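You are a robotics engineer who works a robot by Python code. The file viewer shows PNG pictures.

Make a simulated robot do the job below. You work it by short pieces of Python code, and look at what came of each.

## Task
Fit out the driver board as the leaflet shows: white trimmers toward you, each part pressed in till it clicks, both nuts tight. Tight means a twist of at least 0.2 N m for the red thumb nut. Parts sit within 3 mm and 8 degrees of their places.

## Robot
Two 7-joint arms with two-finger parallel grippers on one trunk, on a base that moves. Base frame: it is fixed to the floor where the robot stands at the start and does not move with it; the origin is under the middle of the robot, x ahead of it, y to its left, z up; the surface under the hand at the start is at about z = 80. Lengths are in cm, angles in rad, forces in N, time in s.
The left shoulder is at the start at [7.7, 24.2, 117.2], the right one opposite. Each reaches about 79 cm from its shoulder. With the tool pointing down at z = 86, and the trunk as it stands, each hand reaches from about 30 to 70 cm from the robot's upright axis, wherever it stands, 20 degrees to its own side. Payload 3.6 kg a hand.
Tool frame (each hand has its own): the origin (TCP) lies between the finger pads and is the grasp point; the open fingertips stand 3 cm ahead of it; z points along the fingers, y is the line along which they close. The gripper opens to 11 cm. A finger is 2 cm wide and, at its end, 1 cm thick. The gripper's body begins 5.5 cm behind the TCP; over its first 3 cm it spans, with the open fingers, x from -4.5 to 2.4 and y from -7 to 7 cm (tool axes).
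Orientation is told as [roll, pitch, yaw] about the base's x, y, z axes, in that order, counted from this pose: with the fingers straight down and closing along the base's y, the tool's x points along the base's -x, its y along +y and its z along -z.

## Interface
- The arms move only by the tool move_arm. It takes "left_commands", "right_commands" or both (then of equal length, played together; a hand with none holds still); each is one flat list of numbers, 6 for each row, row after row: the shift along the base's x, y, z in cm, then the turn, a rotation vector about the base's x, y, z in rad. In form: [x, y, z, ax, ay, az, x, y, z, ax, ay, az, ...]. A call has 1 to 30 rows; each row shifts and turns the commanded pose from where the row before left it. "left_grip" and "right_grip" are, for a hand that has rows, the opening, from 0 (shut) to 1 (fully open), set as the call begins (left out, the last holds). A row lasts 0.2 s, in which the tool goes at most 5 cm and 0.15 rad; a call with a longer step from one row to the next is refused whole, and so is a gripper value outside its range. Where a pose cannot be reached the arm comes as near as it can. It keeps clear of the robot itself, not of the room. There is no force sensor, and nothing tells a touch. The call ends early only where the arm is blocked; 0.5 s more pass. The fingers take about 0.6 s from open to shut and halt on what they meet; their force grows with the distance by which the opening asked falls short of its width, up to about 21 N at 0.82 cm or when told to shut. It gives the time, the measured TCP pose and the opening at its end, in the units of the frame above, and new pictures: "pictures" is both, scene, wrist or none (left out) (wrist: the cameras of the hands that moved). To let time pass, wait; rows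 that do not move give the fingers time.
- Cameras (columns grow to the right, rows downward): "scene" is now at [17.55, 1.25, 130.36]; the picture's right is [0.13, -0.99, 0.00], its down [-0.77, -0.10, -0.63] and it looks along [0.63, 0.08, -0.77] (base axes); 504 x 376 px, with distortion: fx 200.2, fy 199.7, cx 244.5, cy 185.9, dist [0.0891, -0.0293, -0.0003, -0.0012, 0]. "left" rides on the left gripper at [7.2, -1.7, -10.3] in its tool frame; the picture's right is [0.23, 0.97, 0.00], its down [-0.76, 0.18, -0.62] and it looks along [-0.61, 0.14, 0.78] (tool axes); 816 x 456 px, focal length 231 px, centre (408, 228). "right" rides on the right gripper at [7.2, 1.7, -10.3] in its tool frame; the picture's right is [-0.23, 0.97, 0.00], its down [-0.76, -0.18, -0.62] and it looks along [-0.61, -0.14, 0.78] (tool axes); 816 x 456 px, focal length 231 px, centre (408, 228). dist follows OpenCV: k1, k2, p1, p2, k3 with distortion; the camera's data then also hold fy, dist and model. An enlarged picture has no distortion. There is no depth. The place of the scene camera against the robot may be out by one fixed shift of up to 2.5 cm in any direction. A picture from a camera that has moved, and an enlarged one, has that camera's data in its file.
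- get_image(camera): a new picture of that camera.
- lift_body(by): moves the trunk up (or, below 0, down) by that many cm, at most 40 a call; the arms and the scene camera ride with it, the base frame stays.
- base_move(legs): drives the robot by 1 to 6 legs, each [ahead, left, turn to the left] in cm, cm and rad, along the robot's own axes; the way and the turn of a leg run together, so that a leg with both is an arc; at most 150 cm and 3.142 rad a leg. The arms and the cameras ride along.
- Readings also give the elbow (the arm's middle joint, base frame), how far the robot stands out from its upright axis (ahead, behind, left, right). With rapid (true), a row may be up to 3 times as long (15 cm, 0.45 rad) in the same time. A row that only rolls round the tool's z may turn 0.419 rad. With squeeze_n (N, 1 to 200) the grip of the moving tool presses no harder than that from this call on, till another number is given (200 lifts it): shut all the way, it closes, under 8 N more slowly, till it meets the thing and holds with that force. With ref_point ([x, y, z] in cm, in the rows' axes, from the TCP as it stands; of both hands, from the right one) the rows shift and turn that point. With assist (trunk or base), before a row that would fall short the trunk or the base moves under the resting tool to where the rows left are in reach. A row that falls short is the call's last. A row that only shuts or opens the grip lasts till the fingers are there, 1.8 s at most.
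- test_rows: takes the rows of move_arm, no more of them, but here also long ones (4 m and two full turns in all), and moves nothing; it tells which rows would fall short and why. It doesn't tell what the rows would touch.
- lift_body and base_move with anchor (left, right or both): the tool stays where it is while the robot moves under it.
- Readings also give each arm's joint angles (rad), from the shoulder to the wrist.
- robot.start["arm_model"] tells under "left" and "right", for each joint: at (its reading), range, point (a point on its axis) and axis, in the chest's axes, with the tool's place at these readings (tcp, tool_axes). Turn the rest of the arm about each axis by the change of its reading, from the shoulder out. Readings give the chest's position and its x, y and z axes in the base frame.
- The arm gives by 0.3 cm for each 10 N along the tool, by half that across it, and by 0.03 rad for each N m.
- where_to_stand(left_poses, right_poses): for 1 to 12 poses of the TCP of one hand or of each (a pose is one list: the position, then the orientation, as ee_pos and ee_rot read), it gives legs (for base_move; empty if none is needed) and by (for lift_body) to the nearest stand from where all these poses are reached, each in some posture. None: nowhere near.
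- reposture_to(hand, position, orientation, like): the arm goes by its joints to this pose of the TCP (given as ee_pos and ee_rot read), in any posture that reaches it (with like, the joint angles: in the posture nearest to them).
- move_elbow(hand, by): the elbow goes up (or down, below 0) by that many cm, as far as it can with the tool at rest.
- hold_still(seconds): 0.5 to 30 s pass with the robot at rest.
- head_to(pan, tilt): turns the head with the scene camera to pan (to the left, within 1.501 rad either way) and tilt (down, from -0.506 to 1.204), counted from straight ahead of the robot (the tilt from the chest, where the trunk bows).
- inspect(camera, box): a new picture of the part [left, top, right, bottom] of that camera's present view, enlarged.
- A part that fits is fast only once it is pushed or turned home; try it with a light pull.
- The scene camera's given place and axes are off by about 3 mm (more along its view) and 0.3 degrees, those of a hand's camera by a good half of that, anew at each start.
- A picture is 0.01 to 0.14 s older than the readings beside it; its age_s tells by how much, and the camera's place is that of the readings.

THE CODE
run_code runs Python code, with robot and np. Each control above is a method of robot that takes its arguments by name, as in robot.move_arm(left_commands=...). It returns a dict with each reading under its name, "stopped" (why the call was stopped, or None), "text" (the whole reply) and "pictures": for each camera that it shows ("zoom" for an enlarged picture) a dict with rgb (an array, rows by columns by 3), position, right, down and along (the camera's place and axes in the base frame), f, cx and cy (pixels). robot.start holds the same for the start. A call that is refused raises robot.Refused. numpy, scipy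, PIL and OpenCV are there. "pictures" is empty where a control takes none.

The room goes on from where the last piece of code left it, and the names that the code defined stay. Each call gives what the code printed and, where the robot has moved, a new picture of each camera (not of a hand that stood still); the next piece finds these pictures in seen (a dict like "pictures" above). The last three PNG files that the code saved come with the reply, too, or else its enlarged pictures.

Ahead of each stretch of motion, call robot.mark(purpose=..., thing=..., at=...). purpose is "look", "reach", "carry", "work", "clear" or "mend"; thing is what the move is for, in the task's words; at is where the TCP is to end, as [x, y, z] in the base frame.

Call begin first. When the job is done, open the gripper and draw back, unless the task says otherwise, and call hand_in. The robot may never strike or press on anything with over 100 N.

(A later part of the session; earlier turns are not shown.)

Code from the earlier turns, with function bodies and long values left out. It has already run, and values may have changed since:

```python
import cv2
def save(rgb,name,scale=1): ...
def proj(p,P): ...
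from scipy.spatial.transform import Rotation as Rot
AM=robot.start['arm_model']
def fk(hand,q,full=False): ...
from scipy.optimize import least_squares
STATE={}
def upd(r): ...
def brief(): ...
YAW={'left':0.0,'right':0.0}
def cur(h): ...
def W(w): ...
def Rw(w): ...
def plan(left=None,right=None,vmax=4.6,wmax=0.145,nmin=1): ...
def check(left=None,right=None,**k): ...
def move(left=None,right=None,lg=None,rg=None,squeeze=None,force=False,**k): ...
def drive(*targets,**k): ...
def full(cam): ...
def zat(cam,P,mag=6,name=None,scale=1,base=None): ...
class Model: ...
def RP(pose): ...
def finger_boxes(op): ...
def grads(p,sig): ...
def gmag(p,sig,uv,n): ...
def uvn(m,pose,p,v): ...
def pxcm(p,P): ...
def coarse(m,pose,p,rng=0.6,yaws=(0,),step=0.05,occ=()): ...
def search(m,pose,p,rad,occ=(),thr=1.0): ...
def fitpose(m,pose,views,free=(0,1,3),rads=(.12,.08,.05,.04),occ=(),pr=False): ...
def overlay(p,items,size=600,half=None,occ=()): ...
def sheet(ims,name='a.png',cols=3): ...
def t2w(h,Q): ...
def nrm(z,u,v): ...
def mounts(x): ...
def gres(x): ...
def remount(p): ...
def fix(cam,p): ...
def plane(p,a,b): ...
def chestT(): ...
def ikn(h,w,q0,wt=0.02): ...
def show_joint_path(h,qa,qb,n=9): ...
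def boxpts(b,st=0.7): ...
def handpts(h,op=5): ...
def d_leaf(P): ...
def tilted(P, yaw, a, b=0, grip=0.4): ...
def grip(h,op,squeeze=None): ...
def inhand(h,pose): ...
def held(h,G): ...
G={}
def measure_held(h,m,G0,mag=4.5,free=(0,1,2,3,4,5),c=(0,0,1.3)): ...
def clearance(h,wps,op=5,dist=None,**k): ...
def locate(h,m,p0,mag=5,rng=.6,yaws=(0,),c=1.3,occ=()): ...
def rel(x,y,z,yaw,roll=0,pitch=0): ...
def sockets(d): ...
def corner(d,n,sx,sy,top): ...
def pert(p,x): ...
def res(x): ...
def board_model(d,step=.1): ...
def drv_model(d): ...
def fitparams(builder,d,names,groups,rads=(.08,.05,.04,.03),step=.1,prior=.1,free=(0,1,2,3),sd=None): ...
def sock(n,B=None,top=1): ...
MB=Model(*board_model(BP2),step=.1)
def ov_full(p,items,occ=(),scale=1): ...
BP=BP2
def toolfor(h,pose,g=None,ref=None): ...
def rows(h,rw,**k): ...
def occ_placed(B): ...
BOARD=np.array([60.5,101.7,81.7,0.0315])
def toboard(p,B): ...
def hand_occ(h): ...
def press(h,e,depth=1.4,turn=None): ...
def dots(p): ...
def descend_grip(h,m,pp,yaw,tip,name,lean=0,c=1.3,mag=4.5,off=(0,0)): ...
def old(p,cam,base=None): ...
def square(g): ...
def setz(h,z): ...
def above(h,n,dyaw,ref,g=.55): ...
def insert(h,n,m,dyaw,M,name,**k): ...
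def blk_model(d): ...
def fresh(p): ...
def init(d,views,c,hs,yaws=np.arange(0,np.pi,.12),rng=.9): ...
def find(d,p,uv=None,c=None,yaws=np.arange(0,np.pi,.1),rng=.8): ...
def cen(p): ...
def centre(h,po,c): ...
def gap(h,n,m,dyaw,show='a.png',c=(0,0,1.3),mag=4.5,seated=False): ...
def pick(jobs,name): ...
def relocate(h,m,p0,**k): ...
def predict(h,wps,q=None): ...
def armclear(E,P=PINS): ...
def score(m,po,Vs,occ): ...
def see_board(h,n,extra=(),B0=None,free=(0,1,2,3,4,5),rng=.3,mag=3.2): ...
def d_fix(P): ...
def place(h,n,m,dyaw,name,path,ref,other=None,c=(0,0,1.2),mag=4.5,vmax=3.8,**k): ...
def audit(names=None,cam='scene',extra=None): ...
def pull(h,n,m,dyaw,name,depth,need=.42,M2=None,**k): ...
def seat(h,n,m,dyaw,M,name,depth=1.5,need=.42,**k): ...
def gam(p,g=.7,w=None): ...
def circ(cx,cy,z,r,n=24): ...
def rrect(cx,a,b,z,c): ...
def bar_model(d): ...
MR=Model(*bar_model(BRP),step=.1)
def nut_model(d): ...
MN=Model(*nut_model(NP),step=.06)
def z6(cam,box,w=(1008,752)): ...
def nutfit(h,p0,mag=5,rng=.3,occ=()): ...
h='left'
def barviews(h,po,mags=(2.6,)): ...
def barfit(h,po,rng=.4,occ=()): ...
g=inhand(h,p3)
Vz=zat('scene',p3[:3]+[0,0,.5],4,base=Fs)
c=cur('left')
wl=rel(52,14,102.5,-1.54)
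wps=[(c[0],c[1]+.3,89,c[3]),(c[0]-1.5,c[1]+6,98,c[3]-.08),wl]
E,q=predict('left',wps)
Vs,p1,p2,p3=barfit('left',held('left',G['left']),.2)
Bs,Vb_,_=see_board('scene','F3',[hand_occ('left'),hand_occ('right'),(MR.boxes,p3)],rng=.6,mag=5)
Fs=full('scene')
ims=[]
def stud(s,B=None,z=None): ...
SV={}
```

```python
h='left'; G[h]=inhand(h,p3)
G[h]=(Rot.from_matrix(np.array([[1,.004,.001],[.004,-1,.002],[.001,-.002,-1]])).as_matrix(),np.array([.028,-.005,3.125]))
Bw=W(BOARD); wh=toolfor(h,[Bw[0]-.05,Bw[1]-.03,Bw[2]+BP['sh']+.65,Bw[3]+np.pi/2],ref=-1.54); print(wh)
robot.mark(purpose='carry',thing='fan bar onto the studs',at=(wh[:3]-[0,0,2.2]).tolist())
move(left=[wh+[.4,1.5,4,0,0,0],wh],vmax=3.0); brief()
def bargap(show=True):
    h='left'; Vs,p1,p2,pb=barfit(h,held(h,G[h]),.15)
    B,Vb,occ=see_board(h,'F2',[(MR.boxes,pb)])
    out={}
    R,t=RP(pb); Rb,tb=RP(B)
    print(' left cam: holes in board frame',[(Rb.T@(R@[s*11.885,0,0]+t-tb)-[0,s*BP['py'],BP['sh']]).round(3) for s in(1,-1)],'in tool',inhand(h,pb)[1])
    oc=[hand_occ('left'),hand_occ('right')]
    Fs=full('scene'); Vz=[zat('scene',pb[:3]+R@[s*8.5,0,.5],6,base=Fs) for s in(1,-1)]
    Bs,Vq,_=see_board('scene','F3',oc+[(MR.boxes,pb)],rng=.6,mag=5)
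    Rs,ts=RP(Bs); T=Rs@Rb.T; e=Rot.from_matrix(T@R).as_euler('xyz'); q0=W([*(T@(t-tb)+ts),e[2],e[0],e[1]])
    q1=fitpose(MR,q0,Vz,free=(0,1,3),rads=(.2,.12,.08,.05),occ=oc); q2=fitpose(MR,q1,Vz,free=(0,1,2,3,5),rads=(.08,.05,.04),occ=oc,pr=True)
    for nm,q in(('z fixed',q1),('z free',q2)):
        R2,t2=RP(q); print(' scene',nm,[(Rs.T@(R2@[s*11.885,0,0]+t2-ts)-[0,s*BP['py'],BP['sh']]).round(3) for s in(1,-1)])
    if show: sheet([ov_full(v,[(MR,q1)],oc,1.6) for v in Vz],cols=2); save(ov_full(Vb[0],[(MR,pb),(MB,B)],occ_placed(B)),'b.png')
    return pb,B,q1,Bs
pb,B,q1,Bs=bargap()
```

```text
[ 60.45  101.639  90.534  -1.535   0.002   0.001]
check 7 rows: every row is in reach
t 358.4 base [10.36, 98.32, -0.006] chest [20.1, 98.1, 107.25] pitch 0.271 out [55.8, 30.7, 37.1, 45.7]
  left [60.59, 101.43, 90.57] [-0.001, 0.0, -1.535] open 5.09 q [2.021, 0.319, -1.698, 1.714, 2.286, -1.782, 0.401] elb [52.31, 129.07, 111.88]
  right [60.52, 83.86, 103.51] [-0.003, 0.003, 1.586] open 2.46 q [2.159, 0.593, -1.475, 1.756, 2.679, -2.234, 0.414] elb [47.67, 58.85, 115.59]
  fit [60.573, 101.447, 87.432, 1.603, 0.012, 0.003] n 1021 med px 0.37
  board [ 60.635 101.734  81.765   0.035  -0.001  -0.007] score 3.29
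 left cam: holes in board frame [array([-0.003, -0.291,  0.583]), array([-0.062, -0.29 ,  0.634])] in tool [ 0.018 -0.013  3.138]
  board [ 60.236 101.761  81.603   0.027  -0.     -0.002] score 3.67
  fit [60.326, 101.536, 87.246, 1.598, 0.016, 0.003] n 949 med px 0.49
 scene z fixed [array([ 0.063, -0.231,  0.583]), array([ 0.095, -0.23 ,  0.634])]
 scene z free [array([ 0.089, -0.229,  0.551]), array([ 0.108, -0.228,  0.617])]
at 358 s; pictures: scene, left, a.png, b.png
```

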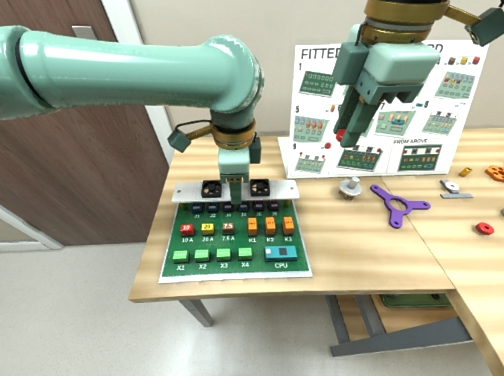

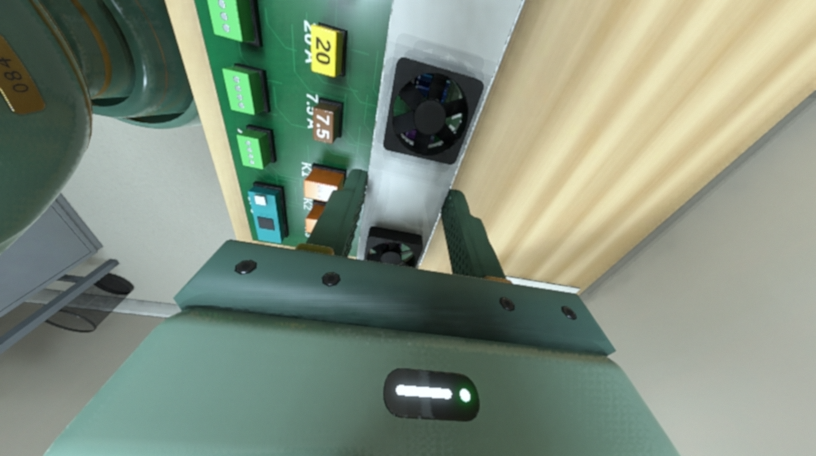

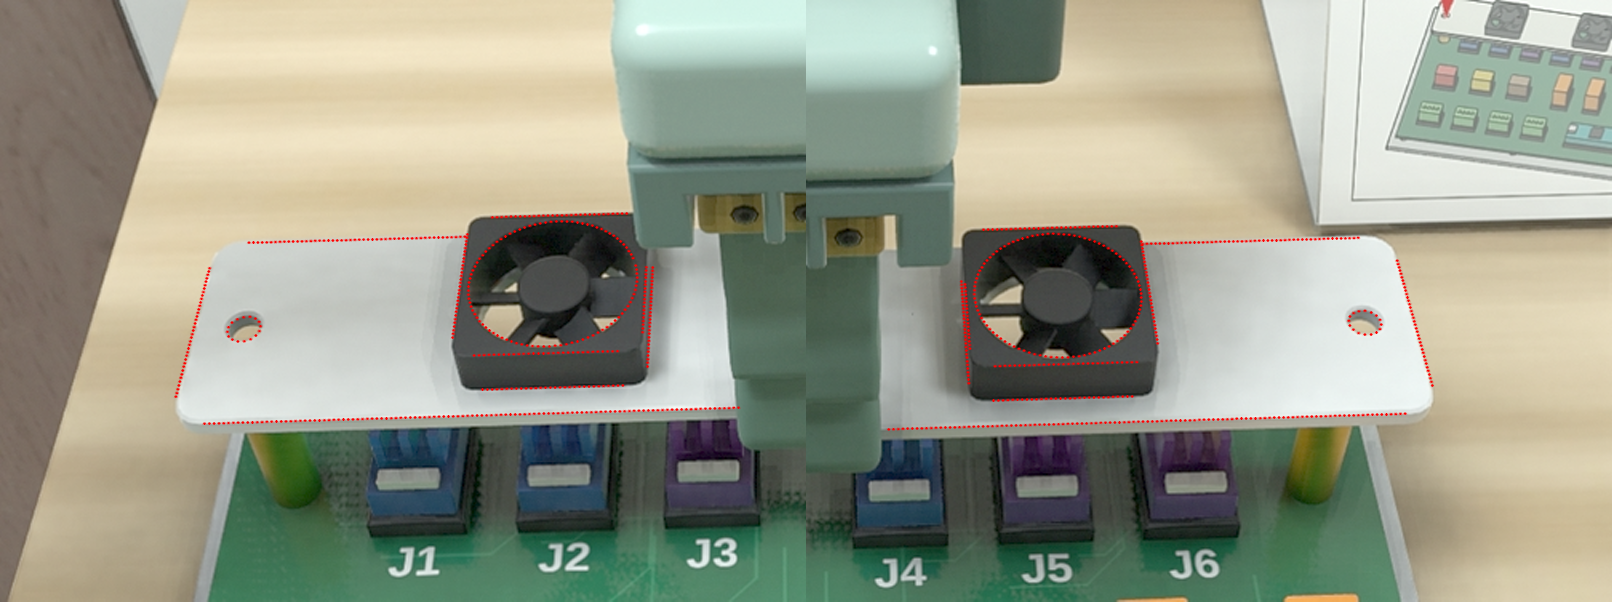

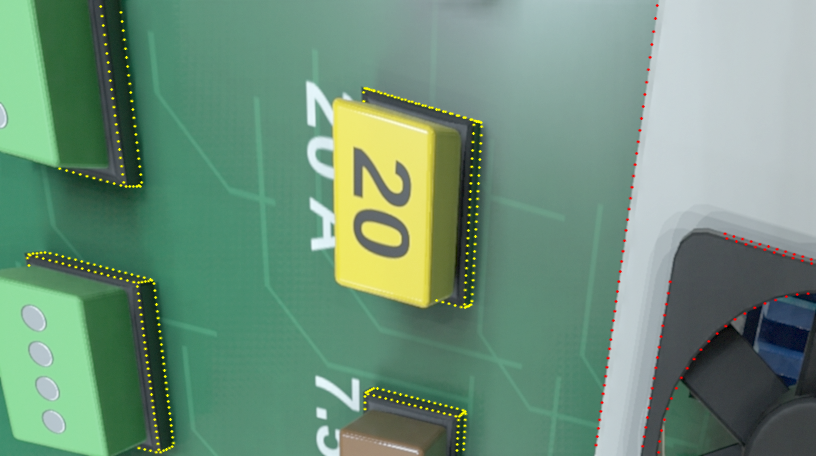

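```python
rows('left',[[-.02,.25,-.35]])
pb,B,q1,Bs=bargap()
```

```text
fit [60.588, 101.811, 87.157, 1.603, 0.013, 0.003] n 1022 med px 0.27
  board [ 60.649 101.811  81.834   0.037  -0.004  -0.011] score 3.31
 left cam: holes in board frame [array([ 0.048, -0.018,  0.278]), array([-0.058, -0.017,  0.251])] in tool [ 0.022 -0.012  3.133]
  board [ 60.232 101.76   81.598   0.027   0.001  -0.002] score 3.62
  fit [60.263, 101.824, 86.953, 1.597, 0.021, 0.004] n 922 med px 0.49
 scene z fixed [array([0.036, 0.06 , 0.278]), array([0.1  , 0.061, 0.25 ])]
 scene z free [array([0.057, 0.066, 0.244]), array([0.028, 0.067, 0.35 ])]
at 359 s; pictures: scene, left, a.png, b.png
```

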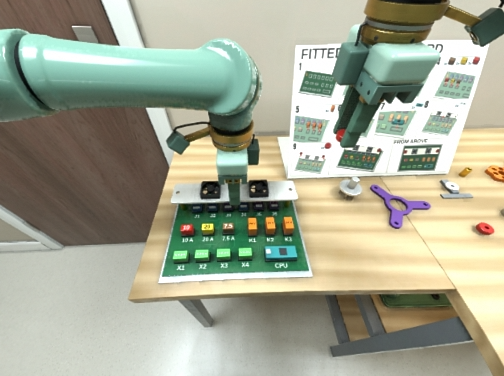

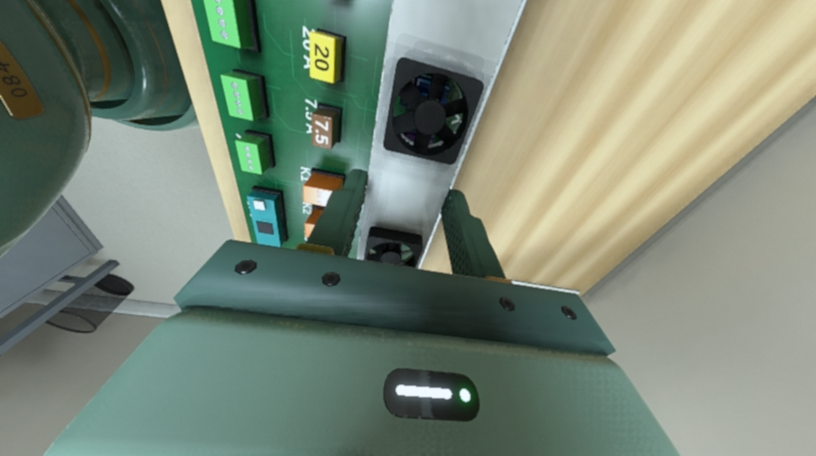

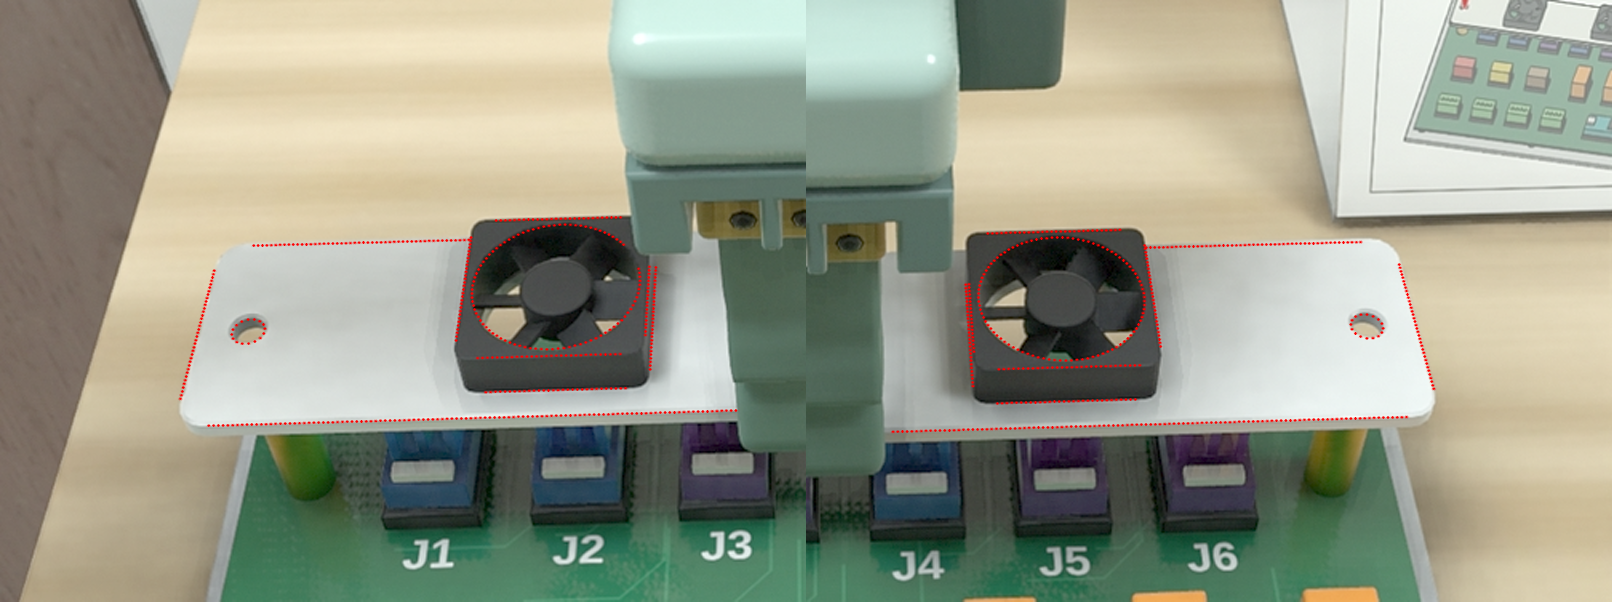

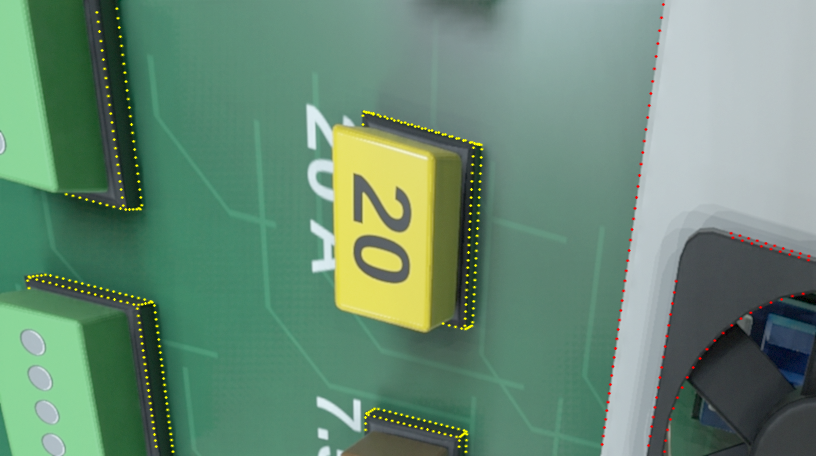

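```python
rows('left',[[-.03,-.04,-.2],[0,0,-.2],[0,0,-.2],[0,0,-.2]])
pb,B,q1,Bs=bargap(False)
Fs=full('scene'); sheet([cv2.resize(gam(zat('scene',stud(s,Bs),6,base=Fs))[108:268,152:352],None,fx=4,fy=4,interpolation=cv2.INTER_CUBIC) for s in(1,-1)])
```

```text
fit [60.481, 101.722, 86.338, 1.604, 0.003, 0.002] n 1017 med px 0.26
  board [ 60.576 101.691  81.646   0.034   0.      0.002] score 3.61
 left cam: holes in board frame [array([-0.095,  0.034, -0.386]), array([-0.107,  0.035, -0.348])] in tool [ 0.033 -0.005  3.112]
  board [ 60.234 101.755  81.587   0.027   0.001  -0.   ] score 3.55
  fit [60.328, 101.806, 86.086, 1.598, 0.001, 0.002] n 925 med px 0.25
 scene z fixed [array([-0.068,  0.047, -0.386]), array([-0.038,  0.047, -0.348])]
 scene z free [array([ 0.099,  0.051, -0.598]), array([ 0.098,  0.052, -0.523])]
at 360 s; pictures: scene, left, a.png
```

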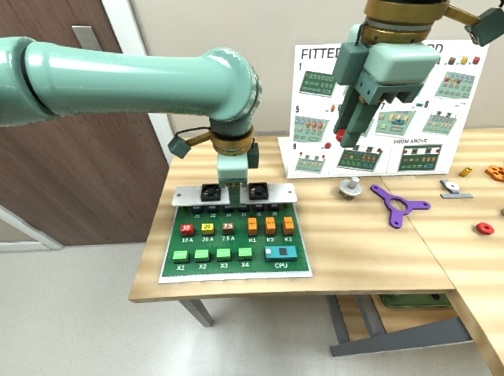

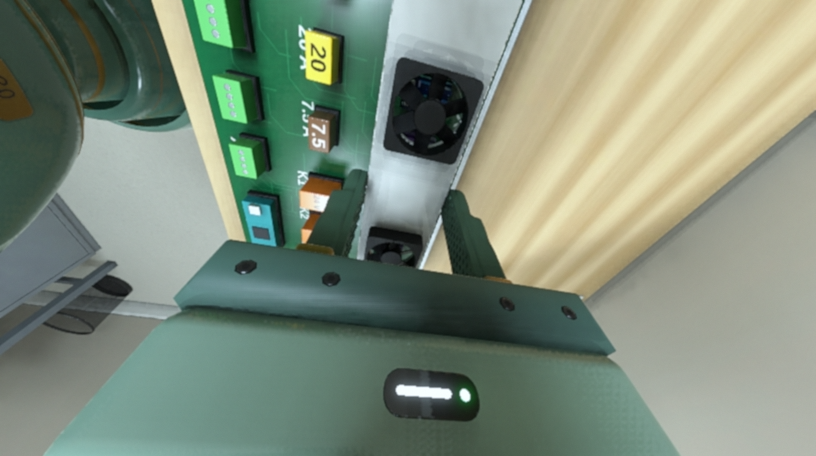

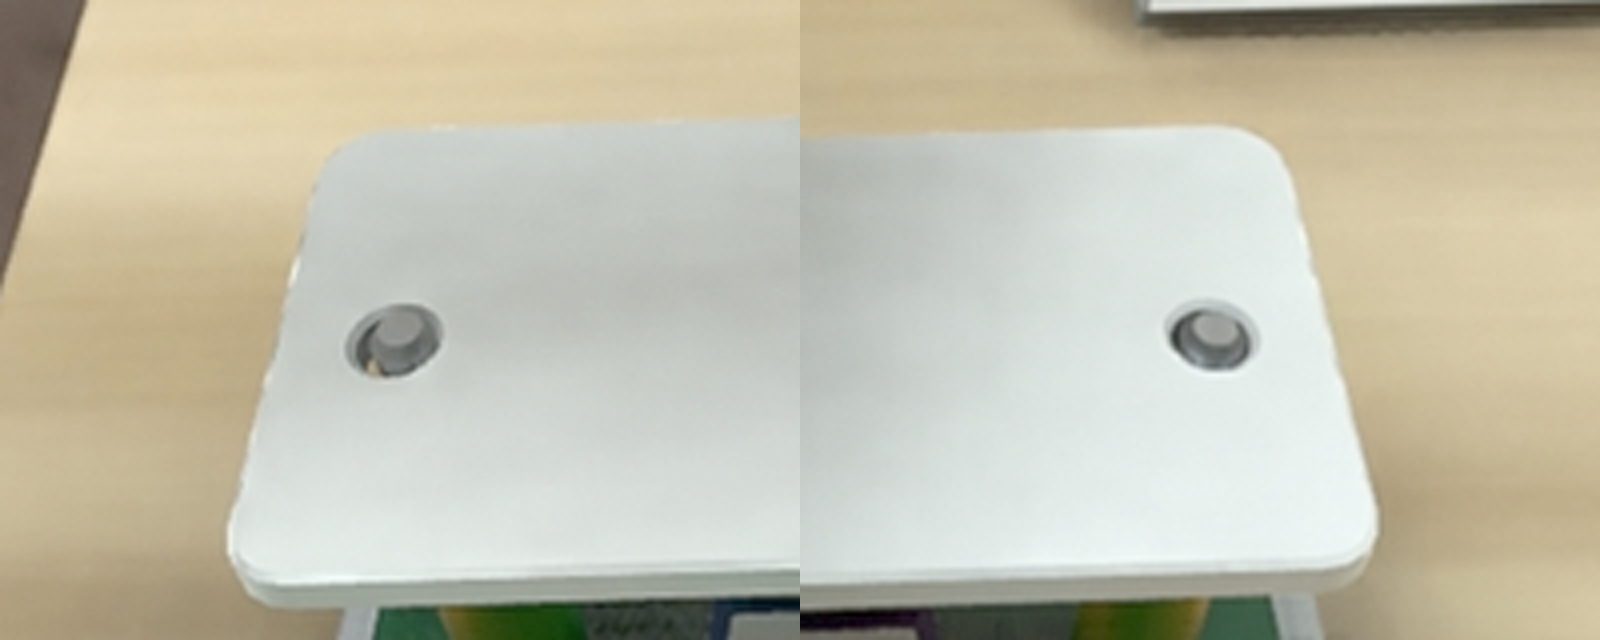

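```python
rows('left',[[.02,-.03,-.35],[0,0,-.35],[0,0,-.35],[0,0,-.25]])
pb,B,q1,Bs=bargap(False)
Fs=full('scene'); sheet([cv2.resize(gam(zat('scene',stud(s,Bs),6,base=Fs))[108:268,152:352],None,fx=4,fy=4,interpolation=cv2.INTER_CUBIC) for s in(1,-1)]); brief()
```

```text
fit [60.549, 101.596, 85.277, 1.603, -0.001, -0.001] n 1015 med px 0.26
  board [ 60.569 101.644  81.629   0.032  -0.      0.005] score 3.56
 left cam: holes in board frame [array([-0.033, -0.048, -1.398]), array([-0.047, -0.047, -1.424])] in tool [ 0.036 -0.003  3.103]
  board [ 60.231 101.756  81.614   0.027  -0.     -0.002] score 3.54
  fit [60.39, 101.737, 85.053, 1.598, -0.008, 0.0] n 879 med px 0.25
 scene z fixed [array([-0.003, -0.04 , -1.398]), array([ 0.023, -0.039, -1.425])]
 scene z free [array([ 0.164, -0.025, -1.62 ]), array([ 0.168, -0.024, -1.62 ])]
t 361.1 base [10.36, 98.33, -0.006] chest [20.07, 98.11, 107.26] pitch 0.271 out [55.8, 30.7, 37.3, 45.7]
  left [60.55, 101.56, 88.38] [0.001, 0.0, -1.536] open 5.09 q [1.976, 0.323, -1.712, 1.723, 2.22, -1.752, 0.398] elb [52.81, 129.26, 110.64]
  right [60.5, 83.87, 103.49] [-0.003, 0.003, 1.586] open 2.46 q [2.157, 0.593, -1.475, 1.756, 2.679, -2.234, 0.414] elb [47.74, 58.87, 115.68]
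at 361 s; pictures: scene, left, a.png
```

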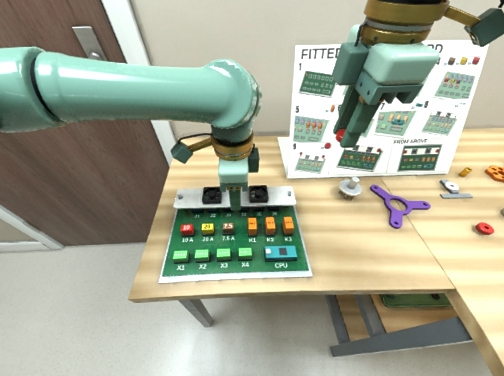

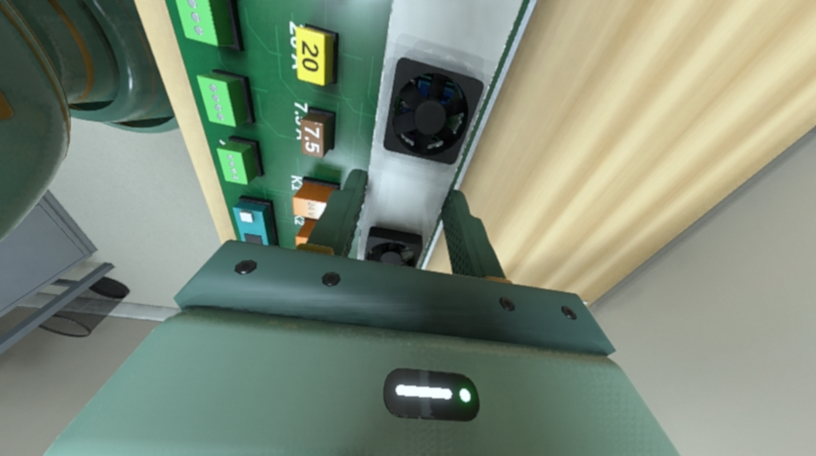

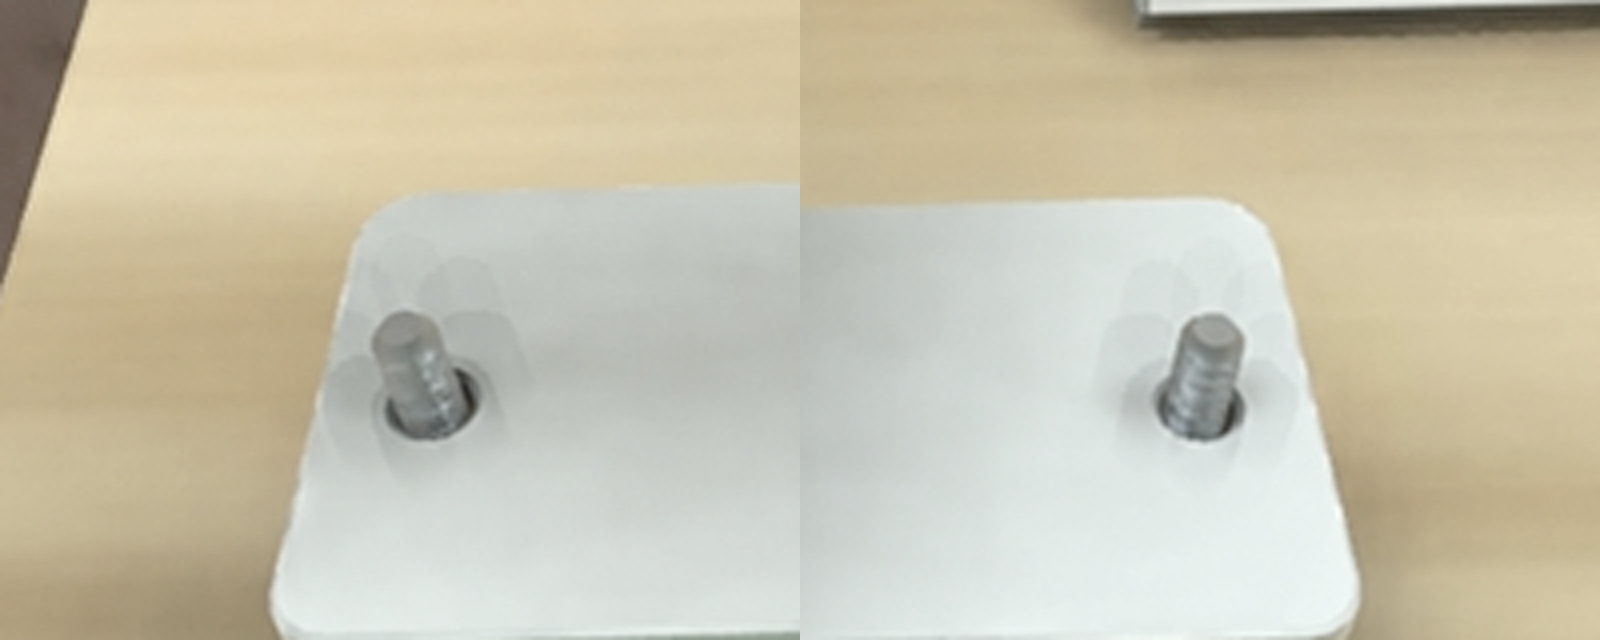

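```python
BARB=W([0,0,BP['ph']-.02,np.pi/2])   # bar pose in the board frame
c=cur('left'); wl=W([55,136,102,-1.3])
st=stud(-1); wr=W([st[0]-.05,st[1]-.1,st[2]+.55+3.34,4.95])
Lw=[(c[0],c[1],c[2]+3.5,c[3]),(c[0]-1,c[1]+8,97,c[3]),wl]
Rw_=[(60.5,84.5,102.5,2.6),(60.7,88,97,4.2),wr]
E,q=predict('right',Rw_); print(q,E[-1]); E,q=predict('left',Lw); print(q,E[-1])
S=plan(left=Lw,right=Rw_,vmax=4); print(len(S['left']))
for a,b in zip(S['left'][::3],S['right'][::3]): print(a[:4].round(1),b[:4].round(2))
print(check(left=Lw,right=Rw_,vmax=4))
```

```text
[ 1.457  0.328 -0.994  1.784  2.567 -2.862 -2.387] [[ 21.756  73.896 106.754]
 [ 50.41   65.937  96.856]
 [ 60.823  89.724 109.653]]
[ 2.424  1.296 -1.772  1.957  2.722 -2.336  0.258] [[ 22.119 122.236 106.766]
 [ 32.025 151.423 112.454]
 [ 55.    136.01  121.002]]
26
[ 60.6 101.6  88.4  -1.5] [ 60.5   83.87 103.49   1.59]
[ 60.5 101.8  92.7  -1.5] [ 60.5   83.98 103.32   1.95]
[ 60.  105.9  95.6  -1.5] [ 60.5   84.29 102.83   2.37]
[ 59.4 110.6  97.3  -1.5] [ 60.5   84.72 102.18   2.79]
[ 58.7 115.4  98.8  -1.5] [ 60.54  85.52 101.13   3.21]
[ 57.9 120.3 100.1  -1.5] [60.61 86.56 99.65  3.62]
[ 57.  125.2 101.1  -1.4] [60.68 87.63 97.79  4.04]
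[ 56.1 130.2 101.7  -1.4] [60.74 88.59 95.25  4.46]
[ 55.2 135.2 102.   -1.3] [60.81 89.56 91.35  4.88]
check 25 rows: every row is in reach
True
at 361 s; pictures: scene
```

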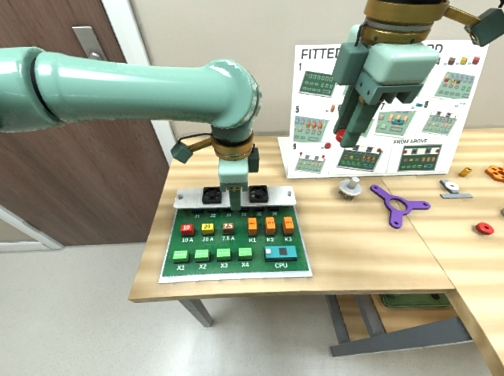

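```python
Cc,c0=chestT()
def elb(h,q): return (fk(h,q,True)[2]@Cc.T+c0)[3]
def postures(h,w,q0,zs):
    out=[]; Pl=Cc.T@(W(w)[:3]-c0); Tl=Cc.T@Rw(W(w)); rg=np.array(AM[h]['range']); q=np.array(q0)
    for z in zs:
        def f(q):
            p,t=fk(h,q); return np.r_[p-Pl,20*Rot.from_matrix(t@Tl.T).as_rotvec(),.3*(elb(h,q)[2]-z)]
        s=least_squares(f,np.clip(q,rg[:,0]+.01,rg[:,1]-.01),bounds=(rg[:,0],rg[:,1])); q=s.x; out.append((q,elb(h,q),np.linalg.norm(s.fun[:6])))
    return out
for s_ in(-1,1):
    st=stud(s_); w=W([st[0],st[1],89.7,1.6]); print('stud',s_)
    for q,e,err in postures('right',w,STATE['right_joint angles'],[104,108,112,116,120]): print('  ',q.round(2),e.round(1),round(err,3))
    for z in(108,114):
        q=postures('right',w,STATE['right_joint angles'],[z])[0][0]; print(' start',z); q00=q
        for seq in(np.arange(1.6,5.01,.1),np.arange(1.6,-.81,-.1)):
            q=q00
            for y in seq: w2=w.copy(); w2[3]=y; q,e=ikn('right',w2,q)
            print('   yaw %.1f'%y,q.round(2),elb('right',q).round(1),round(e,3))
```

```text
stud -1
   [ 1.73  0.44 -1.37  1.78  2.26 -2.17  0.48] [ 51.  63. 104.] 0.0
   [ 1.88  0.45 -1.56  1.78  2.24 -1.94  0.35] [ 51.   62.6 108. ] 0.0
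   [ 2.04  0.44 -1.75  1.78  2.26 -1.73  0.24] [ 50.7  62.9 112. ] 0.0
   [ 2.19  0.4  -1.95  1.78  2.3  -1.53  0.12] [ 50.  64. 116.] 0.0
   [ 2.34  0.33 -2.14  1.78  2.37 -1.33 -0.02] [ 49.   65.9 120. ] 0.0
 start 108
   yaw 5.0 [ 1.43  0.32 -0.99  1.78  2.53 -2.86 -2.45] [50.1 66.1 96. ] 0.0
   yaw -0.8 [ 2.25  0.38 -2.02  1.78  2.32 -1.46  2.47] [ 49.7  64.6 117.5] 0.0
 start 114
   yaw 5.0 [ 1.6   0.41 -1.21  1.78  2.3  -2.38 -2.8 ] [ 50.8  63.9 100.8] 0.0
   yaw -0.8 [ 2.5   0.21 -2.35  1.78  2.51 -1.11  2.19] [ 47.5  69.2 124. ] 0.0
stud 1
   [ 1.72 -0.34 -1.31  1.02  2.09 -2.2   0.49] [ 50.2  86.8 104. ] 0.0
   [ 1.88 -0.32 -1.56  1.02  2.24 -1.94  0.36] [ 50.5  86.3 108. ] 0.0
   [ 2.05 -0.34 -1.8   1.02  2.42 -1.71  0.22] [ 49.9  86.7 112. ] 0.0
   [ 2.23 -0.4  -2.08  1.02  2.68 -1.49  0.04] [ 48.1  88.2 115.9] 0.022
   [ 2.3  -0.4  -2.15  1.08  2.75 -1.39 -0.02] [ 47.5  88.1 117.5] 0.583
 start 108
   yaw 5.0 [ 1.56 -0.4  -1.07  1.02  1.96 -2.48 -2.79] [ 48.9  88.2 100.4] 0.0
   yaw -0.8 [ 2.18 -0.38 -2.    1.02  2.6  -1.55  2.5 ] [ 48.7  87.7 114.8] 0.0
 start 114
   yaw 5.0 [ 1.75 -0.34 -1.35  1.02  2.11 -2.15 -2.93] [ 50.3  86.7 104.6] 0.0
   yaw -0.8 [ 2.23 -0.4  -2.07  1.02  2.68 -1.49  2.44] [ 48.1  88.2 115.9] 0.0
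at 361 s; pictures: none, as the robot has not moved
```

```python
c=cur('left'); wl=W([56,134,102,-1.45])
robot.mark(purpose='clear',thing='fan bar',at=wl[:3].tolist())
grip('left',6.6)
move(left=[(c[0],c[1],c[2]+3.5,c[3]),(c[0]-.7,c[1]+7,97,c[3]),wl],vmax=4)
st=stud(-1); w=W([st[0]-.05,st[1]-.1,95.5,4.8])
q0=np.array([1.88,.45,-1.56,1.78,2.24,-1.94,-2.85])
q,e,err=postures('right',w,q0,[111])[0]; print(q,e,err)
qa=np.array(STATE['right_joint angles'])
for t in np.linspace(0,1,6): p,T=fk('right',qa+(q-qa)*t); print((Cc@p+c0).round(1),(Cc@T)[:,2].round(2))
QL=q; brief()
```

```text
check 11 rows: every row is in reach
[ 1.979  0.447 -1.498  1.756  2.417 -2.067 -2.788] [ 50.765  62.808 111.   ] 2.3233162347646853e-14
[ 60.4  83.7 103.6] [ 0. -0. -1.]
[ 60.7  84.9 102. ] [ 0. -0. -1.]
[ 60.8  86.1 100.4] [ 0.   -0.01 -1.  ]
[60.9 87.3 98.7] [-0.   -0.01 -1.  ]
[60.9 88.5 97.1] [-0. -0. -1.]
[60.8 89.7 95.5] [ 0.  0. -1.]
t 364.6 base [10.36, 98.32, -0.006] chest [20.09, 98.13, 107.25] pitch 0.271 out [55.8, 30.7, 59.6, 45.6]
  left [56.09, 134.31, 102.12] [0.004, -0.002, -1.448] open 6.61 q [2.382, 1.243, -1.733, 1.951, 2.709, -2.307, 0.136] elb [33.78, 150.6, 112.89]
  right [60.51, 83.87, 103.51] [-0.003, 0.003, 1.586] open 2.46 q [2.159, 0.593, -1.475, 1.756, 2.681, -2.234, 0.414] elb [47.88, 58.76, 115.69]
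at 365 s; pictures: scene, left
```

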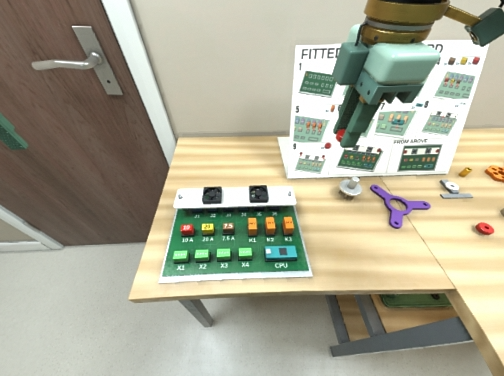

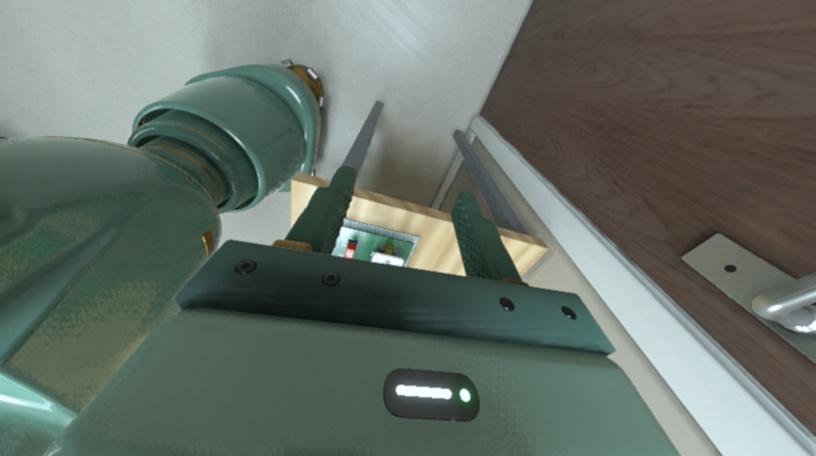

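```python
h='right'
robot.mark(purpose='carry',thing='red thumb nut to the right stud',at=[float(st[0]),float(st[1]),90.0])
r=upd(robot.reposture_to(hand='right',position=w[:3].tolist(),orientation=[0,0,4.8-2*np.pi],like=QL.tolist())); YAW['right']=4.8
print(r['text'][:300]); brief(); print(cur('right'))
Fr=full('right'); save(Fr['rgb'],'a.png')
```

```text
t: 368.2
left_ee_pos: [56.1, 134.29, 102.12]
left_ee_rot: [0.002, 0.002, -1.449]
left_opening: 6.61
left_joint angles: [2.386, 1.241, -1.735, 1.951, 2.712, -2.311, 0.141]
left_elbow: [33.69, 150.61, 113.24]
right_ee_pos: [60.85, 89.64, 95.41]
right_ee_rot: [0.001, 0.001, -1.483]
right_opening: 2.46

t 368.2 base [10.36, 98.32, -0.006] chest [20.13, 98.13, 107.22] pitch 0.272 out [56.2, 30.7, 59.6, 41.2]
  left [56.1, 134.29, 102.12] [0.002, 0.002, -1.449] open 6.61 q [2.386, 1.241, -1.735, 1.951, 2.712, -2.311, 0.141] elb [33.69, 150.61, 113.24]
  right [60.85, 89.64, 95.41] [0.001, 0.001, -1.483] open 2.46 q [1.967, 0.452, -1.48, 1.765, 2.419, -2.084, -2.773] elb [50.91, 62.56, 110.4]
[60.85  89.64  95.41   4.8    0.001  0.001]
at 368 s; pictures: scene, right, a.png
```

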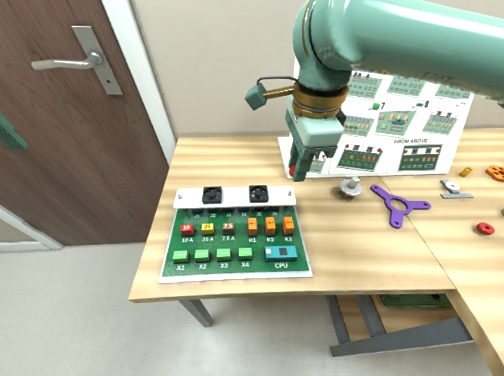

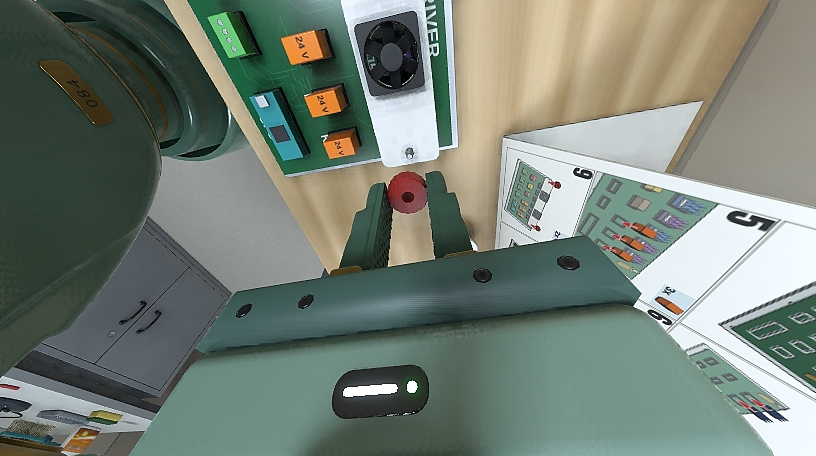

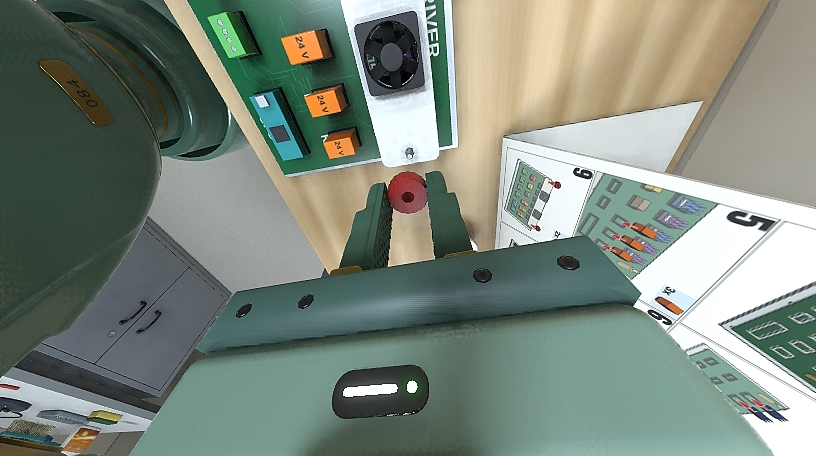

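```python
def barworld(B=None):
    B=W(BOARD if B is None else B); return W([*(RP(B)[0]@BARB[:3]+B[:3]),B[3]+np.pi/2])
def seebar(h,s,po=None,occ=(),rng=.4,free=(0,1,2,3,4,5),pr=True):
    po=barworld() if po is None else W(po); R,t=RP(po); F=full(h)
    Vs=[zat(h,R@[s*11,0,.4]+t,3.2,base=F)]
    fc=R@[s*5.5,0,1.2]+t; uv=proj(F,fc)[0]
    if (fc-F['position'])@F['along']>2 and -60<uv[0]<876 and -60<uv[1]<290: Vs.append(zat(h,fc,2.4,base=F))
    p=coarse(MR,po,Vs[-1],rng,occ=occ) if rng else po
    p=fitpose(MR,p,Vs,free=(0,1,3),rads=(.15,.1,.07),occ=occ); p=fitpose(MR,p,Vs,free=(0,1,2,3),rads=(.1,.07,.05),occ=occ); p=fitpose(MR,p,Vs,free=free,rads=(.05,.04),occ=occ,pr=pr)
    return p,Vs
Vn_,n1,n2=nutfit(h,held(h,G[h]),rng=.15); print(inhand(h,n1)[1],inhand(h,n2)[1])
pb,Vs=seebar(h,-1,occ=[(MN.boxes,n1)])
R,t=RP(pb); Vz=zat(h,R@[-11.885,0,1]+t,6)
MS=Model([(-.2,.2,-.2,.2,-1.1,-.02)],circ(0,0,0,.19,20),step=.03)
tip=R@[-11.885,0,1.53]+t
ps_=fitpose(MS,coarse(MS,W([*tip,0]),Vz,.15,step=.02),[Vz],free=(0,1),rads=(.05,.03),pr=True); print('tip in bar frame',R.T@(ps_[:3]-t))
B,_,_=see_board(h,'K2',[(MR.boxes,pb),(MN.boxes,n1)]); print(stud(-1,B),ps_[:3])
sheet([ov_full(Vs[0],[(MR,pb)],[(MN.boxes,n1)]),cv2.resize(ov_full(Vz,[(MS,ps_),(MR,pb)],(),2.5)[342:798,612:1428],(816,456))],cols=2)
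```

```text
[ 0.008 -0.036  3.34 ] [ 0.049 -0.025  3.263]
  fit [60.577, 101.58, 85.41, 1.604, -0.005, -0.014] n 734 med px 0.29
  fit [60.988, 89.734, 86.768, 0.0, 0.0, 0.0] n 20 med px 0.62
tip in bar frame [-11.832  -0.019   1.529]
  board [ 60.589 101.577  81.808   0.036  -0.003  -0.017] score 3.73
[60.926 89.709 86.897] [60.988 89.734 86.768]
at 368 s; pictures: a.png
```

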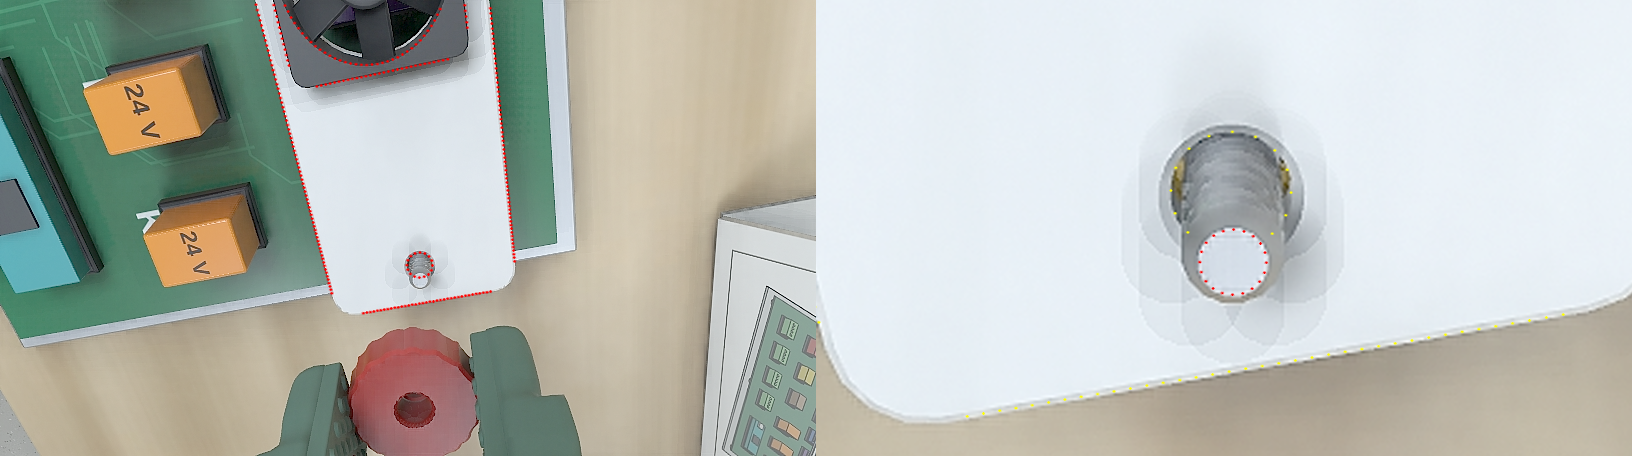

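```python
G[h]=(G[h][0],np.array([.02,-.033,3.32]))
TIP={-1:np.array([-11.85,-.01,1.53])}
tipw=np.array([60.96,89.72,86.82]); c=cur(h); nw=held(h,G[h])[:3]; d=tipw+[0,0,.45]-nw
move(right=[c+[*d,0,0,0]],vmax=2)
def nutgap(s,show=True,rng=.15):
    Vn_,n1,n2=nutfit(h,held(h,G[h]),rng=rng)
    pb,Vs=seebar(h,s,occ=[(MN.boxes,n1)],pr=False); R,t=RP(pb); tip=R@TIP[s]+t
    print('hand cam: nut - tip',(n1[:3]-tip).round(3),'free z',(n2[:3]-tip).round(3),'in tool',inhand(h,n1)[1],inhand(h,n2)[1],'bar',pb,'tcp-tip',(cur(h)[:3]-tip).round(3))
    oc=[hand_occ(h)]; Fs=full('scene'); Vz=zat('scene',tip+[0,0,.3],6,base=Fs)
    if show: sheet([ov_full(Vs[0],[(MR,pb),(MN,n1)]),cv2.resize(gam(Vz)[112:264,116:388],(816,456),interpolation=cv2.INTER_CUBIC)],cols=2)
    return n1,n2,tip,pb,Vz
n1,n2,tip,pb,Vz=nutgap(-1); brief()
```

```text
check 4 rows: every row is in reach
hand cam: nut - tip [-0.081  0.124  0.533] free z [-0.078  0.145  0.57 ] in tool [ 0.017 -0.031  3.32 ] [ 0.037 -0.027  3.283] bar [ 60.616 101.688  85.412   1.603  -0.006  -0.015] tcp-tip [-0.045  0.107  3.853]
t 369.4 base [10.36, 98.32, -0.006] chest [20.16, 98.13, 107.21] pitch 0.272 out [56.3, 30.7, 59.6, 41.2]
  left [56.12, 134.29, 102.09] [0.002, 0.002, -1.449] open 6.61 q [2.386, 1.241, -1.735, 1.951, 2.712, -2.311, 0.141] elb [33.69, 150.61, 113.24]
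  right [60.95, 89.93, 90.62] [-0.001, 0.001, -1.485] open 2.46 q [1.848, 0.454, -1.484, 1.787, 2.276, -2.035, -2.791] elb [51.51, 62.54, 106.99]
at 369 s; pictures: scene, right, a.png
```

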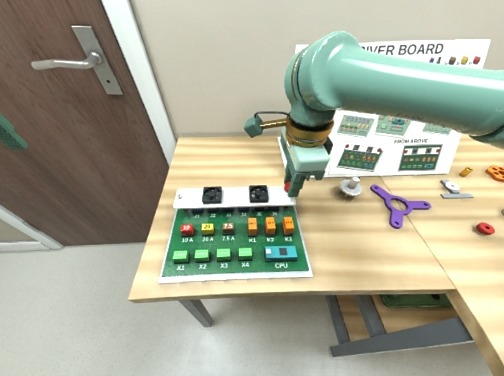

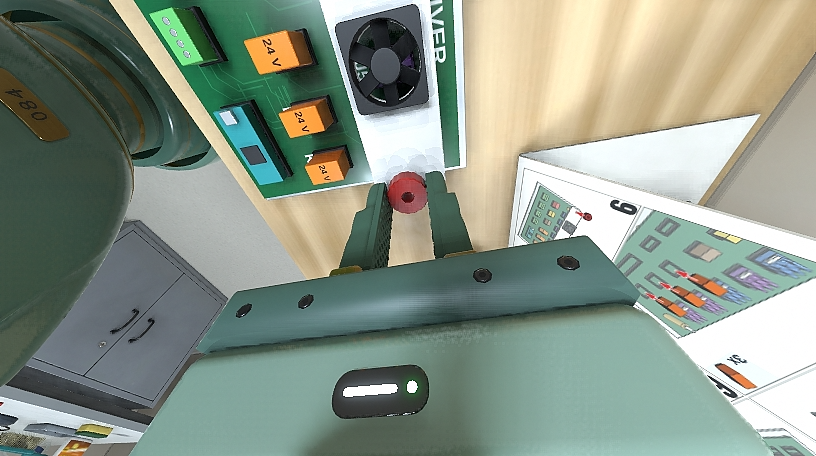

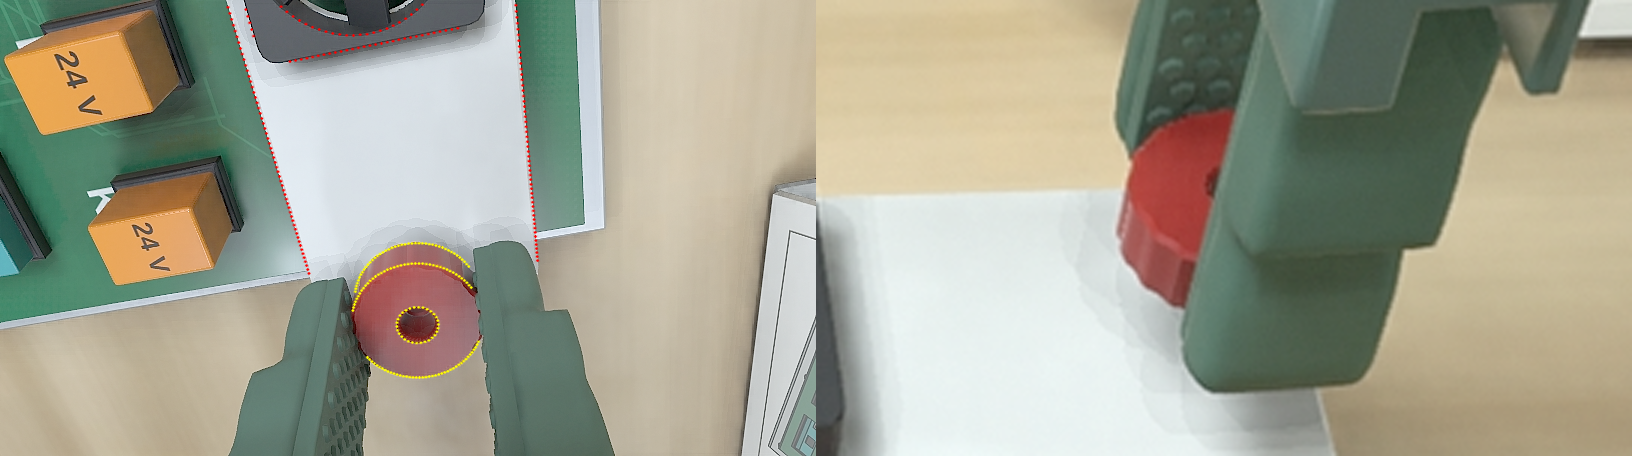

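```python
robot.mark(purpose='carry',thing='red thumb nut onto the right stud',at=(cur(h)[:3]-[0,0,.8]).tolist())
rows(h,[[.075,-.135,-.2],[0,0,-.25],[0,0,-.2],[0,0,-.2]])
n1,n2,tip,pb,Vz=nutgap(-1); brief()
```

```text
hand cam: nut - tip [ 0.053 -0.125 -0.274] free z [ 0.057 -0.106 -0.238] in tool [ 0.018 -0.033  3.32 ] [ 0.037 -0.027  3.283] bar [ 60.457 101.669  85.332   1.605  -0.002  -0.009] tcp-tip [ 0.09  -0.143  3.046]
t 370.3 base [10.36, 98.32, -0.006] chest [20.16, 98.12, 107.21] pitch 0.272 out [56.5, 30.7, 59.6, 41.4]
  left [56.12, 134.29, 102.09] [0.002, 0.002, -1.449] open 6.61 q [2.386, 1.241, -1.735, 1.951, 2.712, -2.311, 0.141] elb [33.98, 150.94, 113.07]
  right [60.96, 89.67, 89.8] [-0.001, 0.001, -1.483] open 2.46 q [1.827, 0.459, -1.482, 1.787, 2.253, -2.028, -2.801] elb [51.08, 62.66, 106.48]
at 370 s; pictures: scene, right, a.png
```

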